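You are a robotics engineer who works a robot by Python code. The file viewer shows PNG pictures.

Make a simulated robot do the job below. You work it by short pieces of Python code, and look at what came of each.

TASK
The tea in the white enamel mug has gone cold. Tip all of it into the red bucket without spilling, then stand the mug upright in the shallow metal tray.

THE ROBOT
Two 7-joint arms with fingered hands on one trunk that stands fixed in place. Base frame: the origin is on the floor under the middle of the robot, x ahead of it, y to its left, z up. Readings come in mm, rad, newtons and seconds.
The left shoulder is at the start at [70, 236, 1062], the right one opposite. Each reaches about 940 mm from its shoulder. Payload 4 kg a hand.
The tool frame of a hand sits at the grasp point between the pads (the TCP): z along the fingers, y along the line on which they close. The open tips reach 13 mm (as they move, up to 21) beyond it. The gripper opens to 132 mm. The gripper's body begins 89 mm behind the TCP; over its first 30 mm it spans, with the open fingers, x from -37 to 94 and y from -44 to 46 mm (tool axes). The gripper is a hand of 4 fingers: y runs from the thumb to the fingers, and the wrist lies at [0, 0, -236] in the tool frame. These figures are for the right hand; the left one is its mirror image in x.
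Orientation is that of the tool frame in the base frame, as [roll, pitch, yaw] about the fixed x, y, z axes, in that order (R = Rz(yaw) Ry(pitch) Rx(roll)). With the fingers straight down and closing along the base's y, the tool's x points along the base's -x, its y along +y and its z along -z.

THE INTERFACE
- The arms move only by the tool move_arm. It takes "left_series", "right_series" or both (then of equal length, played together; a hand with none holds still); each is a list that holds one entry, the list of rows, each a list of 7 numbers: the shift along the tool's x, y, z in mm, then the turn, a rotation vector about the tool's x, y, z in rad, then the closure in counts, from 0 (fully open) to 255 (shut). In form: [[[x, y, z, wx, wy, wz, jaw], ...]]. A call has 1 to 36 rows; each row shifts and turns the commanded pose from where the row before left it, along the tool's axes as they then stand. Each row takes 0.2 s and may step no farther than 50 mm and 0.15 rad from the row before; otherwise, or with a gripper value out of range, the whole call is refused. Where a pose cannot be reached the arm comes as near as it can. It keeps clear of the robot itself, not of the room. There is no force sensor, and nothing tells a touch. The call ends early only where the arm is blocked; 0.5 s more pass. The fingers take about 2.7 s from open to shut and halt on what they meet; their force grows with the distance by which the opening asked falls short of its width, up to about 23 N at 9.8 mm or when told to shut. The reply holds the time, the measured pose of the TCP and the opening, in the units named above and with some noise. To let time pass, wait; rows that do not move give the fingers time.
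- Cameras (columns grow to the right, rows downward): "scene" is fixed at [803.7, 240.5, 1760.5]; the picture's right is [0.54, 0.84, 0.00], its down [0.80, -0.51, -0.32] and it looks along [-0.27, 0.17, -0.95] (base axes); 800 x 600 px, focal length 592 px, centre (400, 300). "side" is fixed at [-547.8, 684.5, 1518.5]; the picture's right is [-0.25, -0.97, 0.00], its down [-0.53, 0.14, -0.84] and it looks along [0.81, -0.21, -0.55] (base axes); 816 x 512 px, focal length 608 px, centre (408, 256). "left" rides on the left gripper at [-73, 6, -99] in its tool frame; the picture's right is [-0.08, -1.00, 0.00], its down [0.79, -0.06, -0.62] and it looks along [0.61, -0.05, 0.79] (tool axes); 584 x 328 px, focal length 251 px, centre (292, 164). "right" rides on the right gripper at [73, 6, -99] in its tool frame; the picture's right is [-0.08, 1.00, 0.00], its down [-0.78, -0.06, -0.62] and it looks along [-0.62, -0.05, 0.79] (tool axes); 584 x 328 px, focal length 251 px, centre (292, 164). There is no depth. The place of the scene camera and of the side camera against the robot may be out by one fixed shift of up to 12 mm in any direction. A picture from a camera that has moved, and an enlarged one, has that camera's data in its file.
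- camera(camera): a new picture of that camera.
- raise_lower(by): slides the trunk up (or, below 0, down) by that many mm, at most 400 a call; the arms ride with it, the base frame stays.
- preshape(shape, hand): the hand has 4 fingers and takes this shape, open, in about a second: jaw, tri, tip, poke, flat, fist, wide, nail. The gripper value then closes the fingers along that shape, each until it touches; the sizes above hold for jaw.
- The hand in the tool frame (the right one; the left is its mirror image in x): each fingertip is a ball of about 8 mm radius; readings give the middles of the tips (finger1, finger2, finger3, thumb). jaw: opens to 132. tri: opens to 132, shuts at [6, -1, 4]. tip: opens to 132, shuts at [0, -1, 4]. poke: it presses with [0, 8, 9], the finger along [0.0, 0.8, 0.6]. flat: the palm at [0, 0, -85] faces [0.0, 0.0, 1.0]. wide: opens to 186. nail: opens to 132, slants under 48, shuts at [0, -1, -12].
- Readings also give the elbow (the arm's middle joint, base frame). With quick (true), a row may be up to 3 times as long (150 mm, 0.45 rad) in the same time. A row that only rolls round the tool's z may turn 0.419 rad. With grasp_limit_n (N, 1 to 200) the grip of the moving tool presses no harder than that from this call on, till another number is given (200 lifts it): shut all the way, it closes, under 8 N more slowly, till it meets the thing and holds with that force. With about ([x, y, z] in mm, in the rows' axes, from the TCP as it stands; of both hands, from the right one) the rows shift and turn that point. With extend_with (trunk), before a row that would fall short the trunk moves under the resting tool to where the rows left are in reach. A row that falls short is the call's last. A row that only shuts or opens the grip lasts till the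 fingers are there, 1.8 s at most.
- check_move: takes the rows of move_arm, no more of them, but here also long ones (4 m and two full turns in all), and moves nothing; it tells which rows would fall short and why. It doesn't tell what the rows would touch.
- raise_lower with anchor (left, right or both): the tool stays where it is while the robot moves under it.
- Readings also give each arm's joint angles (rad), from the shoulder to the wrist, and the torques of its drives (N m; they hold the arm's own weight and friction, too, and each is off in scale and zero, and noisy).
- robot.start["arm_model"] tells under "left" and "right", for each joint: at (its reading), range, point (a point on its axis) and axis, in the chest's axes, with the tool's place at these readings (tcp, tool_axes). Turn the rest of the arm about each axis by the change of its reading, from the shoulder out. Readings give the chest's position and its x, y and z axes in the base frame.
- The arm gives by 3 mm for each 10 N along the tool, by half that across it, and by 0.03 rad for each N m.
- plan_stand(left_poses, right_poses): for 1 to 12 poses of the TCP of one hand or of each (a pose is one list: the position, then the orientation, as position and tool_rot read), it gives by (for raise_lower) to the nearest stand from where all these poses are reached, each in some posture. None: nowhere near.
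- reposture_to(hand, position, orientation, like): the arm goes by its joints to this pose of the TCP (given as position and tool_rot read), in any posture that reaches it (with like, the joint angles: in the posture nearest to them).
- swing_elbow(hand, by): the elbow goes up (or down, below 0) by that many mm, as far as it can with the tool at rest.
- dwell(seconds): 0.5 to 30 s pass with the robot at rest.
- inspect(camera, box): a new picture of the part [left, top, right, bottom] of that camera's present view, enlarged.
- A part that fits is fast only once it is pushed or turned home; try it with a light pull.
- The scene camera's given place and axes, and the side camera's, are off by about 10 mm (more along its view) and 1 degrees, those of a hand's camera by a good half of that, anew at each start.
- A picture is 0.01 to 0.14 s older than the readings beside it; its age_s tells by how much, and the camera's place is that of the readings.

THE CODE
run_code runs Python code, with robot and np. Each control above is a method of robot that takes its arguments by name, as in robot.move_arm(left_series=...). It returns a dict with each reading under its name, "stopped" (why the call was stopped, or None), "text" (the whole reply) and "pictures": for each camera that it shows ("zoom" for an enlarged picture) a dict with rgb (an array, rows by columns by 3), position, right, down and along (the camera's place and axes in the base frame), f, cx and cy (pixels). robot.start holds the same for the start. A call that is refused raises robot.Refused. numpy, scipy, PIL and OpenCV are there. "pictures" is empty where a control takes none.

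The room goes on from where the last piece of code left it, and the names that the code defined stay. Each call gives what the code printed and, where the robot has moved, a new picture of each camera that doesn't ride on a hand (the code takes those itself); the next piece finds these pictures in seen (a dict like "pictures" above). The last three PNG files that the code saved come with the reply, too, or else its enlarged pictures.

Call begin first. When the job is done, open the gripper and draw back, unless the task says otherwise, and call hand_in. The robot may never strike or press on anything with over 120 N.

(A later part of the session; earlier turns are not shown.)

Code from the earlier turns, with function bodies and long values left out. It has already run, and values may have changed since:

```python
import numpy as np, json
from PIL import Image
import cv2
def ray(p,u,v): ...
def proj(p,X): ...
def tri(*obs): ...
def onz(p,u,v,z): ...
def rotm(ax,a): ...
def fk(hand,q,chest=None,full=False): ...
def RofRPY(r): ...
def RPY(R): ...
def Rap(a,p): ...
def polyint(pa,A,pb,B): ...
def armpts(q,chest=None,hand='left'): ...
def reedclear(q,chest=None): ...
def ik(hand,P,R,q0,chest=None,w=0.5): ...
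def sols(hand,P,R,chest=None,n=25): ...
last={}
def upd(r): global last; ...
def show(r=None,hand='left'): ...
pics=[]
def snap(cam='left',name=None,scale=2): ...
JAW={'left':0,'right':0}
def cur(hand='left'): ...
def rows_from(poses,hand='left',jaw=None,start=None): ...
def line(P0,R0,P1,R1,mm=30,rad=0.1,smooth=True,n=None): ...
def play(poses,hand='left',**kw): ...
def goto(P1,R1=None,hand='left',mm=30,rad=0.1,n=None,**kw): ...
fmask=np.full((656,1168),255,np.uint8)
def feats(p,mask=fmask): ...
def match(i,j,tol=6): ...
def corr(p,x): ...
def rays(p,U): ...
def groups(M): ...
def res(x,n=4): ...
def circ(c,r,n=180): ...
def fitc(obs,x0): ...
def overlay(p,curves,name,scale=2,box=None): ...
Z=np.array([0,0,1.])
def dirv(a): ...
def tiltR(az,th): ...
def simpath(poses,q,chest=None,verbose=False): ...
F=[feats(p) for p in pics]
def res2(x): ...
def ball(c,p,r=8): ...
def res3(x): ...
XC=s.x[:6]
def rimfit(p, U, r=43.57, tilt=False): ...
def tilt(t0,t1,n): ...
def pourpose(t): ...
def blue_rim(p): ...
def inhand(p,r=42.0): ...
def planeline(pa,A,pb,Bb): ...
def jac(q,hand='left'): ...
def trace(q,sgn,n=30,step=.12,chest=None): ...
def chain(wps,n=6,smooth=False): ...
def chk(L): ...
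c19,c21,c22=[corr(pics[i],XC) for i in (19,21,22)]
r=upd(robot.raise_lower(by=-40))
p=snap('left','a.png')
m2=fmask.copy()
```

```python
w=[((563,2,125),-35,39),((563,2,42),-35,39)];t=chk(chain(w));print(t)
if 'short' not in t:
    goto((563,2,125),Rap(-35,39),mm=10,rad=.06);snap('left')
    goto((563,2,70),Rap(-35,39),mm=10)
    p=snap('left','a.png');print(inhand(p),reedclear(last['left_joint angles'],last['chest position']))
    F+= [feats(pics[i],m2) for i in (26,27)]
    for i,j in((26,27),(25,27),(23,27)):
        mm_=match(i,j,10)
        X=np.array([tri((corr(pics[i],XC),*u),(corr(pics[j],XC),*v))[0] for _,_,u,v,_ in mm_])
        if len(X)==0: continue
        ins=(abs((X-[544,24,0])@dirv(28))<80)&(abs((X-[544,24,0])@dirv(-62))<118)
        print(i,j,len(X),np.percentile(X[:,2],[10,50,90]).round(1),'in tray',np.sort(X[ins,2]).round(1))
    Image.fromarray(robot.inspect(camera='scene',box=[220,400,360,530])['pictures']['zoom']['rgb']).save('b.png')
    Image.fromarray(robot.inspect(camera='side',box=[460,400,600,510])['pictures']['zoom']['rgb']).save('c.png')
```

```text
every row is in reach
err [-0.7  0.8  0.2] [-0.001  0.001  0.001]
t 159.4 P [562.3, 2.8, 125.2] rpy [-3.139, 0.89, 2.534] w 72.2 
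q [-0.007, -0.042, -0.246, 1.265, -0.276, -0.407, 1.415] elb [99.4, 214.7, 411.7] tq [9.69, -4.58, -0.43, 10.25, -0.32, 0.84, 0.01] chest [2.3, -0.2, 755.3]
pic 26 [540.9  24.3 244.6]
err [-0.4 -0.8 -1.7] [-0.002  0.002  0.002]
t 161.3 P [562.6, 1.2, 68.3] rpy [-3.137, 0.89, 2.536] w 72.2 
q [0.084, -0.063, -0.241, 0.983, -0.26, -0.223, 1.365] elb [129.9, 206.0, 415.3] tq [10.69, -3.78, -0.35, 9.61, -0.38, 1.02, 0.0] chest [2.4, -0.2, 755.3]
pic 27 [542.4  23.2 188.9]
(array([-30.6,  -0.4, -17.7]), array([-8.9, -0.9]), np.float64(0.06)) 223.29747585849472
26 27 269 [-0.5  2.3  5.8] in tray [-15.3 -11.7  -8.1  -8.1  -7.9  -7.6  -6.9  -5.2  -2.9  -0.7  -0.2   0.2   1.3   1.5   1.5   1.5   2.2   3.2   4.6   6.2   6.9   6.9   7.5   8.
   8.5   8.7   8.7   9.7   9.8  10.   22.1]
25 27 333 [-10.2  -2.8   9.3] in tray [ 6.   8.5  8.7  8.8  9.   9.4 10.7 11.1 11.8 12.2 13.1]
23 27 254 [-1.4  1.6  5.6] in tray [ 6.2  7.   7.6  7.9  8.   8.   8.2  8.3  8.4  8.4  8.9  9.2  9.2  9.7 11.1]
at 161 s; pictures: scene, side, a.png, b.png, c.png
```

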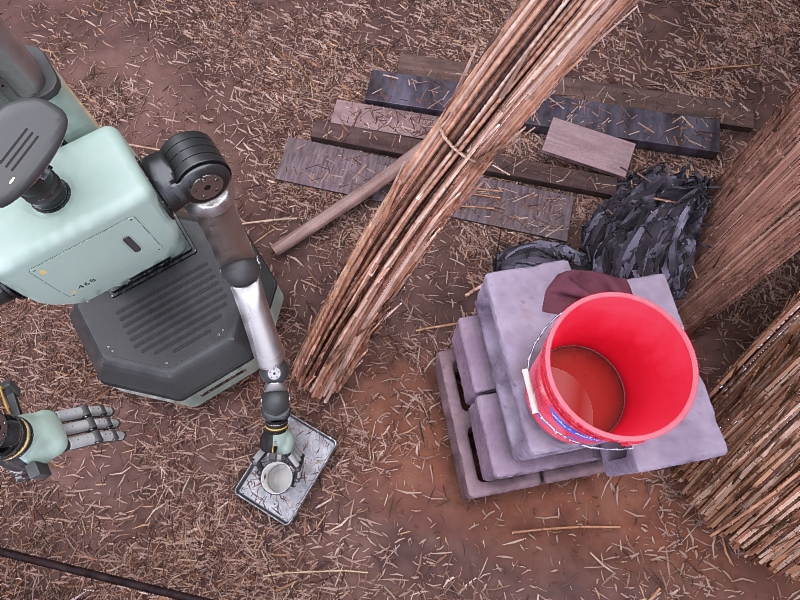

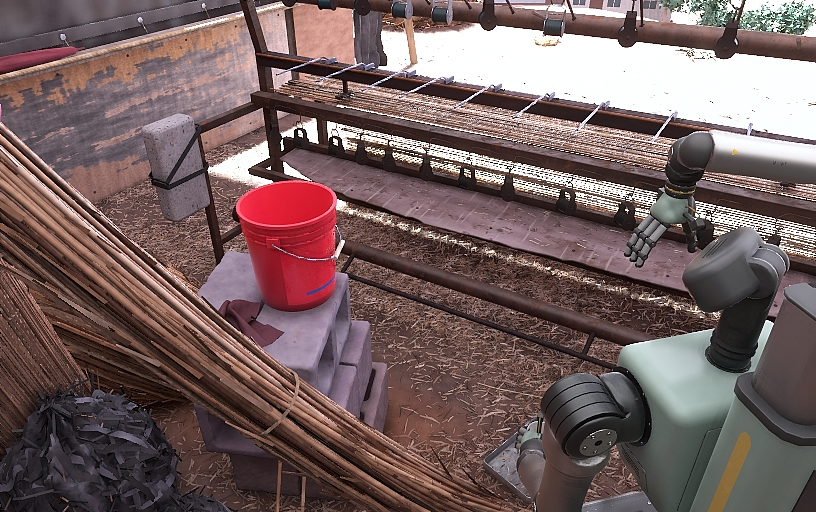

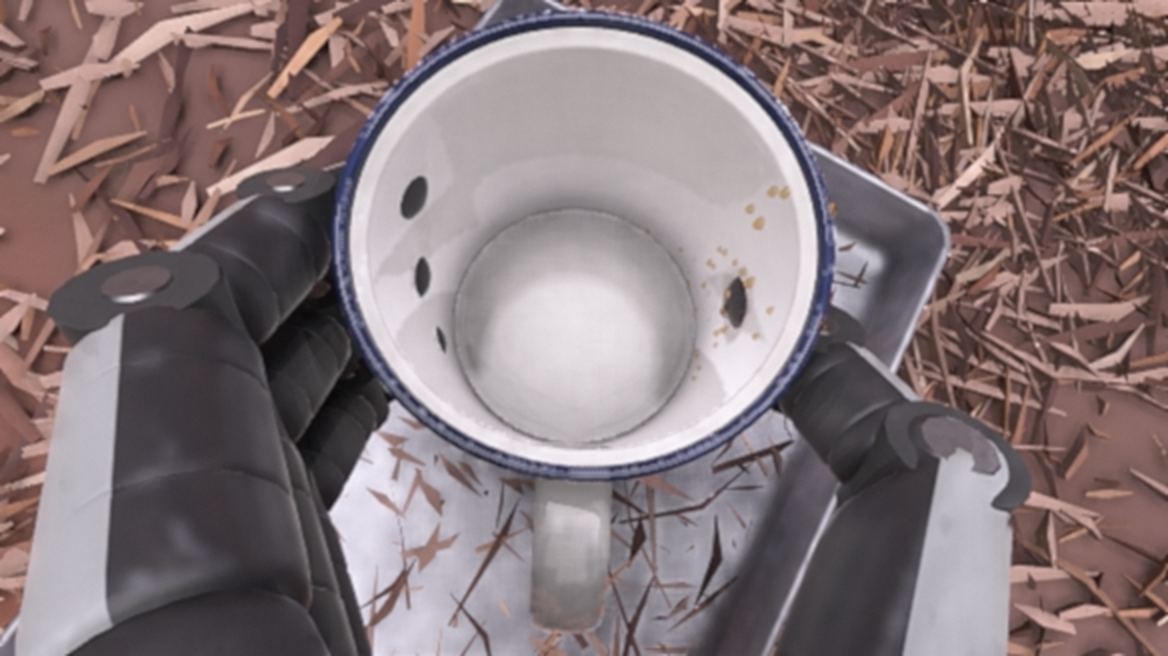

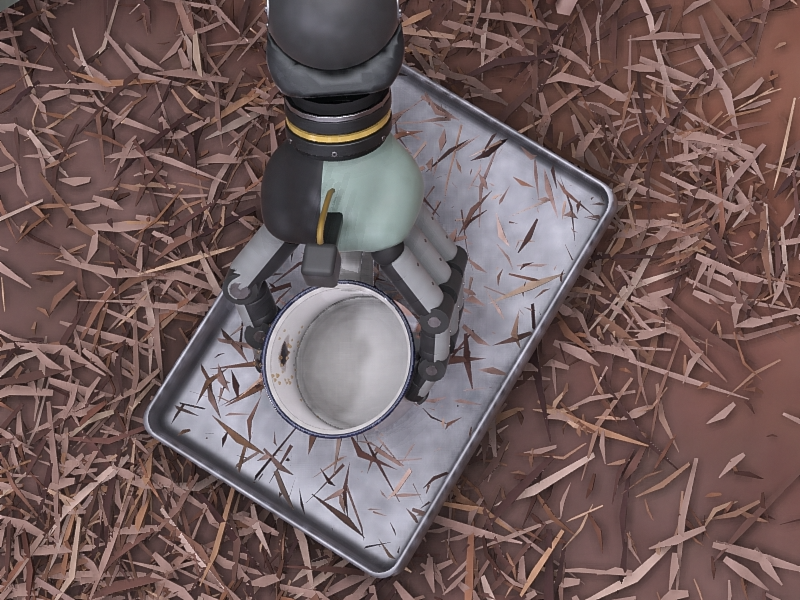

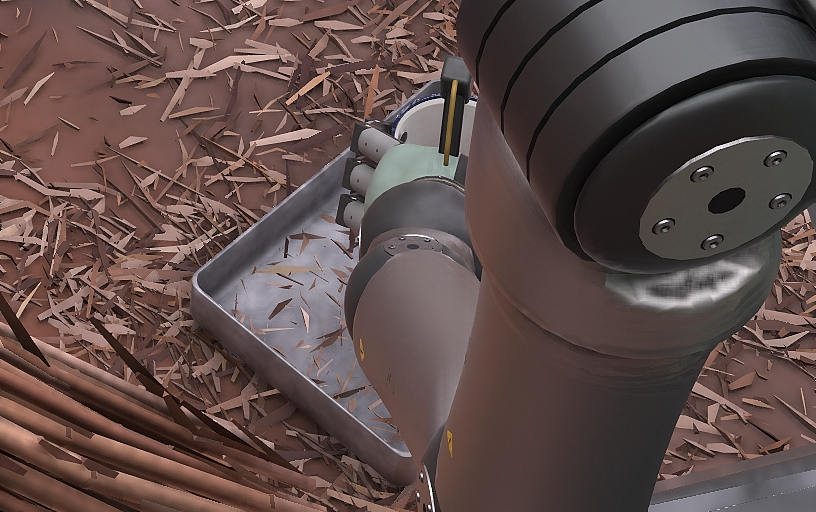

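```python
def down(d,n=1):
    R=cur()[1];v=R.T@(-Z*d/n)
    return upd(robot.move_arm(left_series=[[[*map(float,v),0,0,0,JAW['left']]]*n]))
down(8,3);print(last['left_position'],last['left_joint torques'])
base=last['left_joint torques'][5]
for k in range(10):
    down(2);tq=last['left_joint torques'];print(last['left_position'],last['left_tool_rot'],tq)
    if tq[5]<base-0.55: break
p=snap('left','a.png');print(inhand(p))
```

```text
[564.3, 0.6, 60.9] [11.2, -5.04, -0.68, 9.34, -0.37, 0.99, -0.1]
[564.4, 0.7, 58.5] [-3.137, 0.89, 2.536] [11.19, -5.06, -0.47, 9.24, -0.37, 0.99, -0.07]
[564.1, -0.6, 58.1] [-3.139, 0.89, 2.536] [11.54, -4.85, -0.44, 8.78, -0.37, 0.96, -0.06]
[565.0, 1.1, 55.2] [-3.139, 0.89, 2.536] [11.56, -5.1, -0.68, 9.25, -0.44, 0.86, -0.03]
[564.5, 1.4, 52.9] [-3.139, 0.89, 2.536] [11.56, -4.78, -0.66, 8.86, -0.29, 1.01, -0.11]
[564.3, 2.2, 51.7] [-3.139, 0.89, 2.536] [11.36, -4.86, -0.59, 8.76, -0.35, 0.95, -0.06]
[565.5, 2.4, 49.3] [-3.139, 0.89, 2.536] [11.76, -5.18, -0.47, 8.88, -0.34, 0.91, -0.11]
[563.8, 1.6, 47.4] [-3.142, 0.891, 2.535] [9.87, -3.84, -0.56, 7.47, -0.27, 0.75, -0.09]
[564.9, 1.3, 47.1] [3.138, 0.89, 2.531] [8.28, -3.79, -0.2, 5.86, 0.15, -0.16, 0.03]
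pic 28 [542.7  23.2 166.8]
(array([-29.4,  -1.2, -18.6]), array([-9.5, -0.6]), np.float64(0.06))
at 167 s; pictures: scene, side, a.png
```

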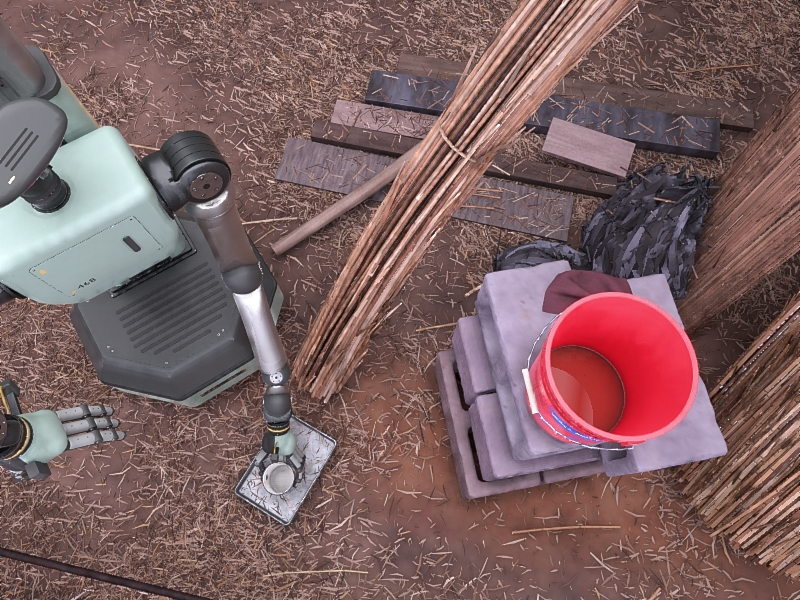

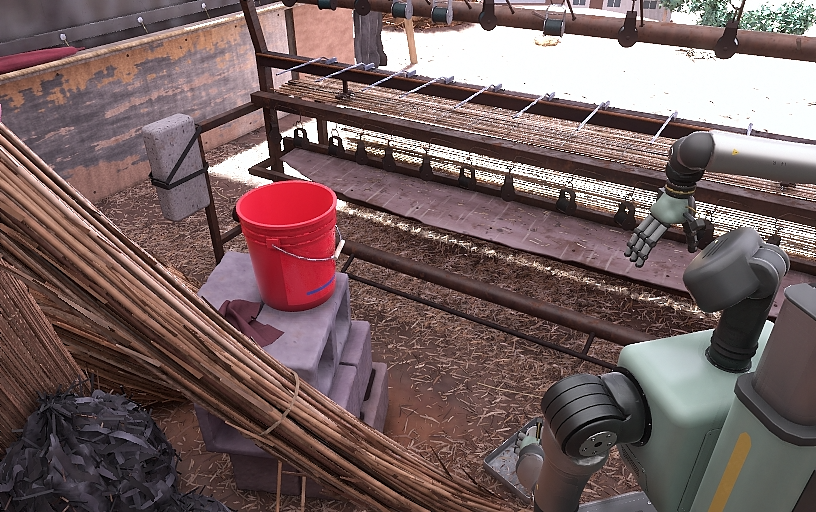

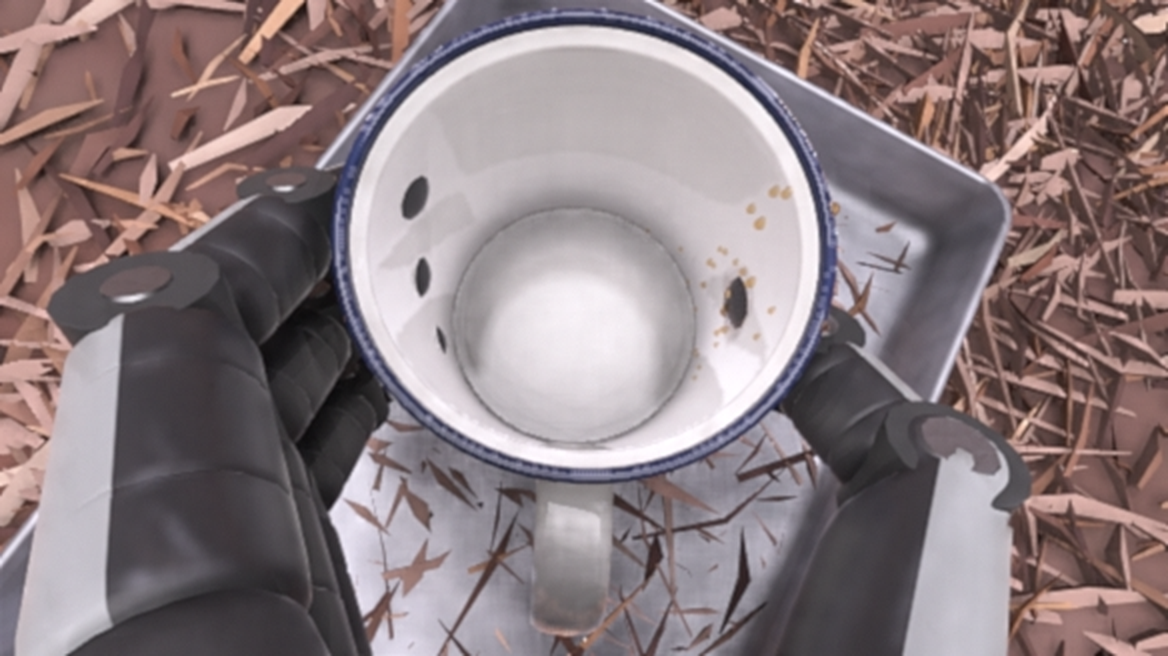

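```python
JAW['left']=38
r=upd(robot.move_arm(left_series=[[[0,0,0,0,0,0,j] for j in (135,122,112,102,90,75,56,38,38)]]));show();print(r['left_fingertips'])
p=snap('left','a.png')
Image.fromarray(robot.inspect(camera='scene',box=[220,400,360,530])['pictures']['zoom']['rgb']).save('b.png')
```

```text
t 170.3 P [564.5, 3.0, 45.3] rpy [3.139, 0.887, 2.524] w 112.4 
q [0.152, -0.072, -0.243, 0.813, -0.262, -0.122, 1.339] elb [152.2, 203.3, 419.7] tq [11.0, -4.17, -0.56, 8.29, -0.33, 0.71, -0.02] chest [2.3, -0.2, 755.3]
[[-23.0, 64.0, 6.5], [0.1, 64.5, 5.3], [23.6, 63.5, 5.9], [0.2, -65.8, 3.8]]
pic 29 [541.7  23.  163.4]
at 170 s; pictures: scene, side, a.png, b.png
```

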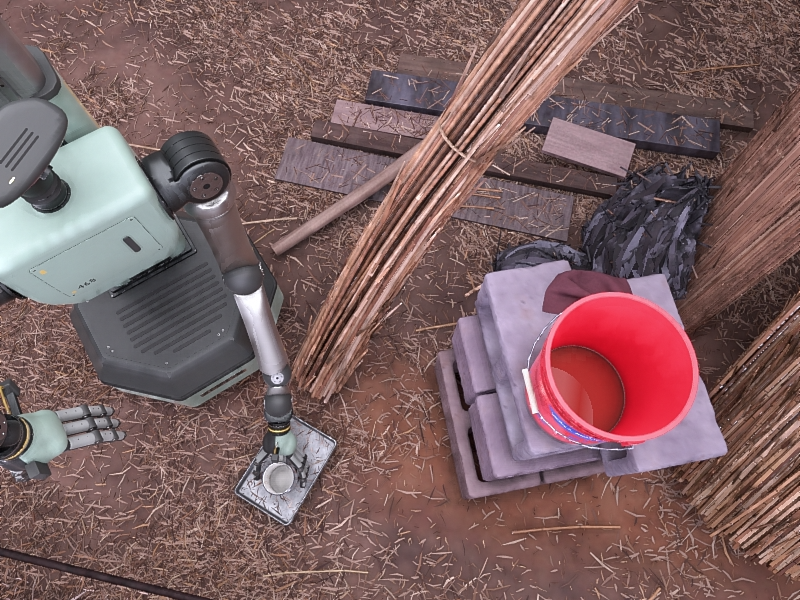

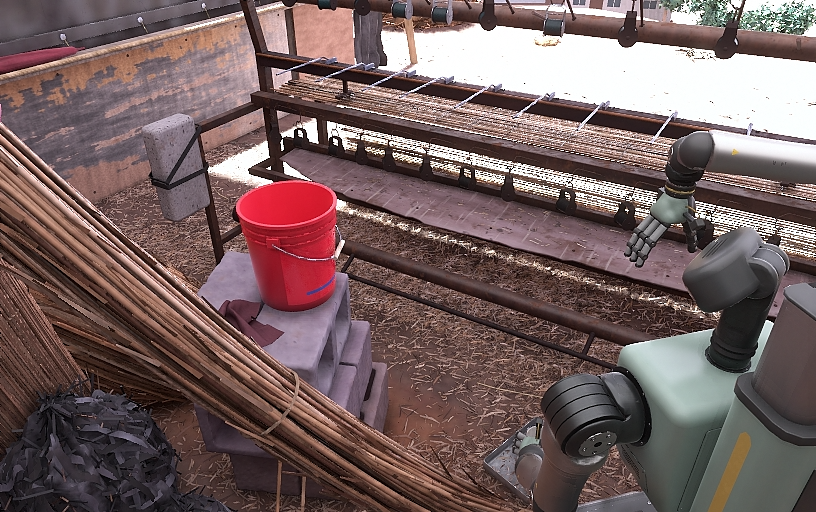

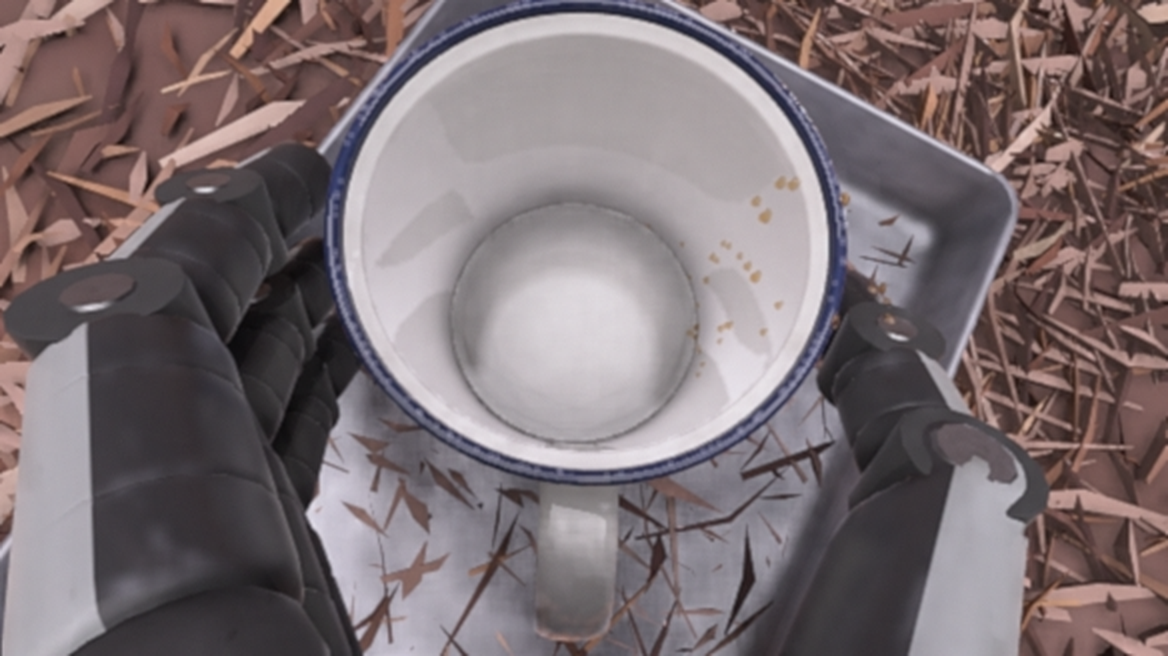

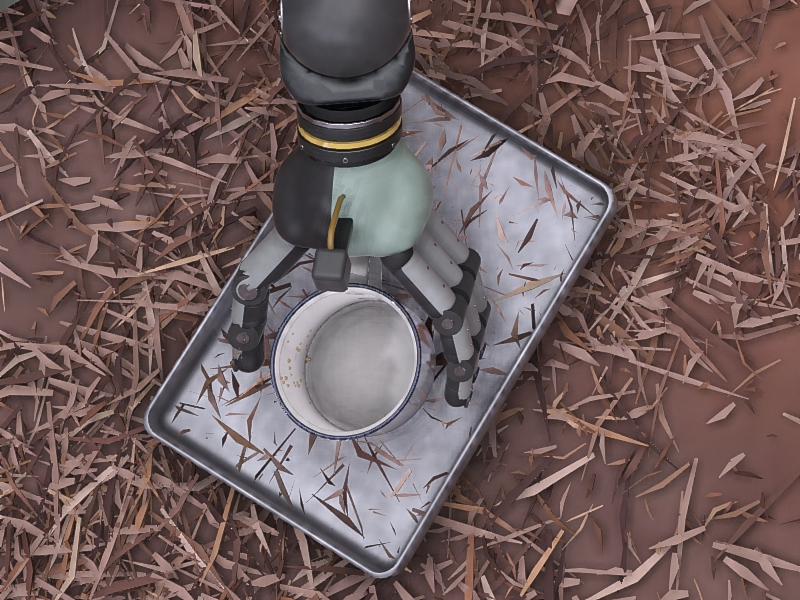

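```python
P0,R0=cur();L=line(P0,R0,P0+Z*125-8*dirv(-35),R0,mm=15)
t=chk(L);print(t)
if 'short' not in t:
    play(L)
    JAW['left']=0;upd(robot.move_arm(left_series=[[[0,0,0,0,0,0,0]]]))
    p=snap('left','a.png')
    upd(robot.raise_lower(by=300));upd(robot.dwell(seconds=2));show()
    Image.fromarray(robot.inspect(camera='side',box=[460,400,600,510])['pictures']['zoom']['rgb']).save('b.png')
    Image.fromarray(robot.inspect(camera='scene',box=[420,240,740,510])['pictures']['zoom']['rgb']).save('c.png')
```

```text
every row is in reach
err [-1.9 -1.4 -1.3] [0. 0. 0.]
t 173.3 P [556.0, 6.2, 169.0] rpy [3.139, 0.887, 2.524] w 112.4 
q [-0.07, -0.031, -0.232, 1.47, -0.312, -0.543, 1.449] elb [77.0, 216.2, 407.4] tq [8.24, -3.97, -0.58, 9.28, -0.28, 0.73, -0.09] chest [1.8, 0.1, 753.6]
pic 30 [535.   27.6 288.5]
t 180.4 P [558.5, 6.8, 469.1] rpy [3.139, 0.887, 2.524] w 132.2 
q [-0.07, -0.021, -0.241, 1.478, -0.311, -0.545, 1.463] elb [75.6, 220.9, 704.2] tq [8.57, -3.83, -0.86, 9.78, -0.16, 0.7, -0.09] chest [2.2, -0.2, 1052.3]
at 180 s; pictures: scene, side, a.png, b.png, c.png
```

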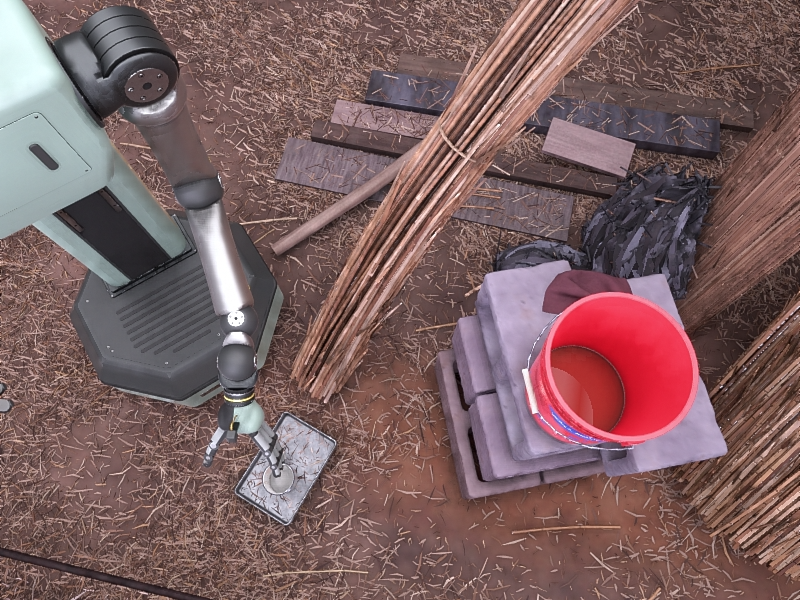

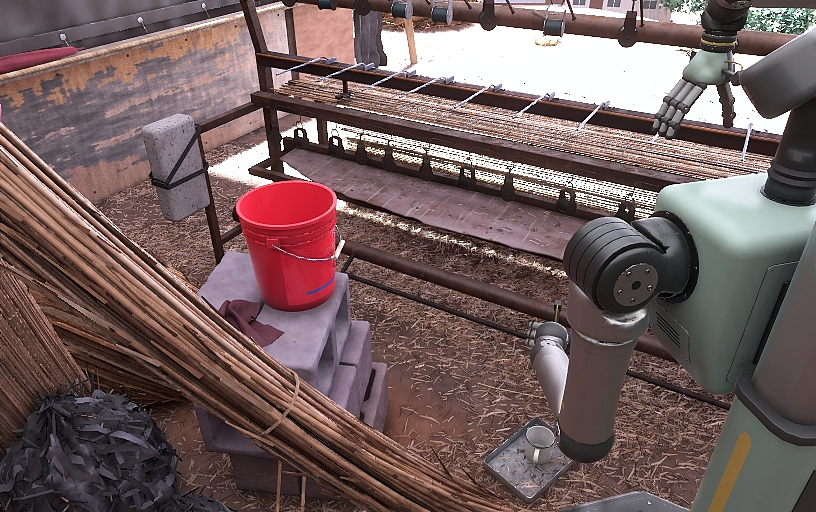

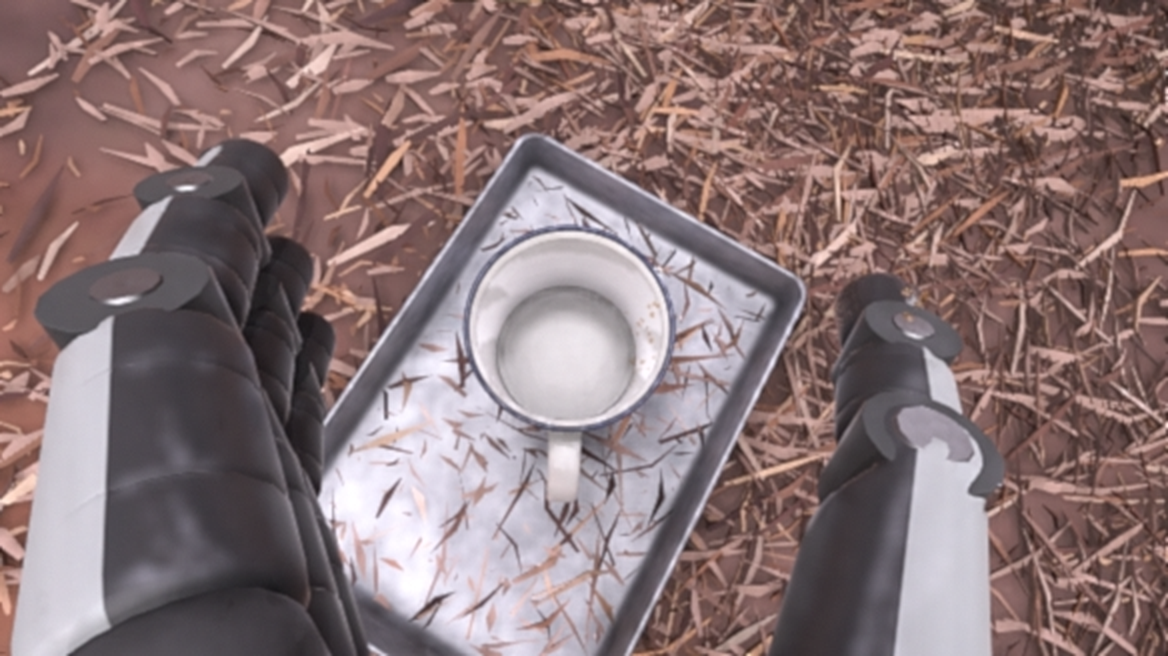

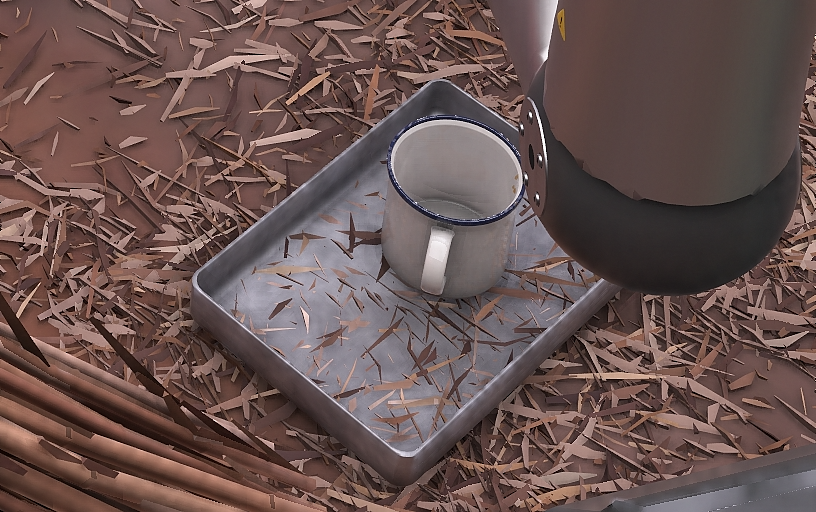

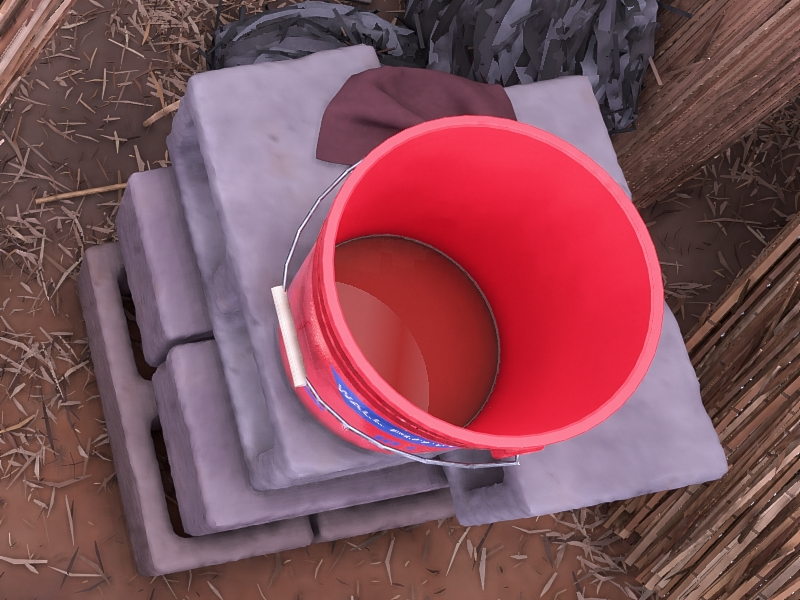

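Request:
hand_in()

```text
Handed in.
```

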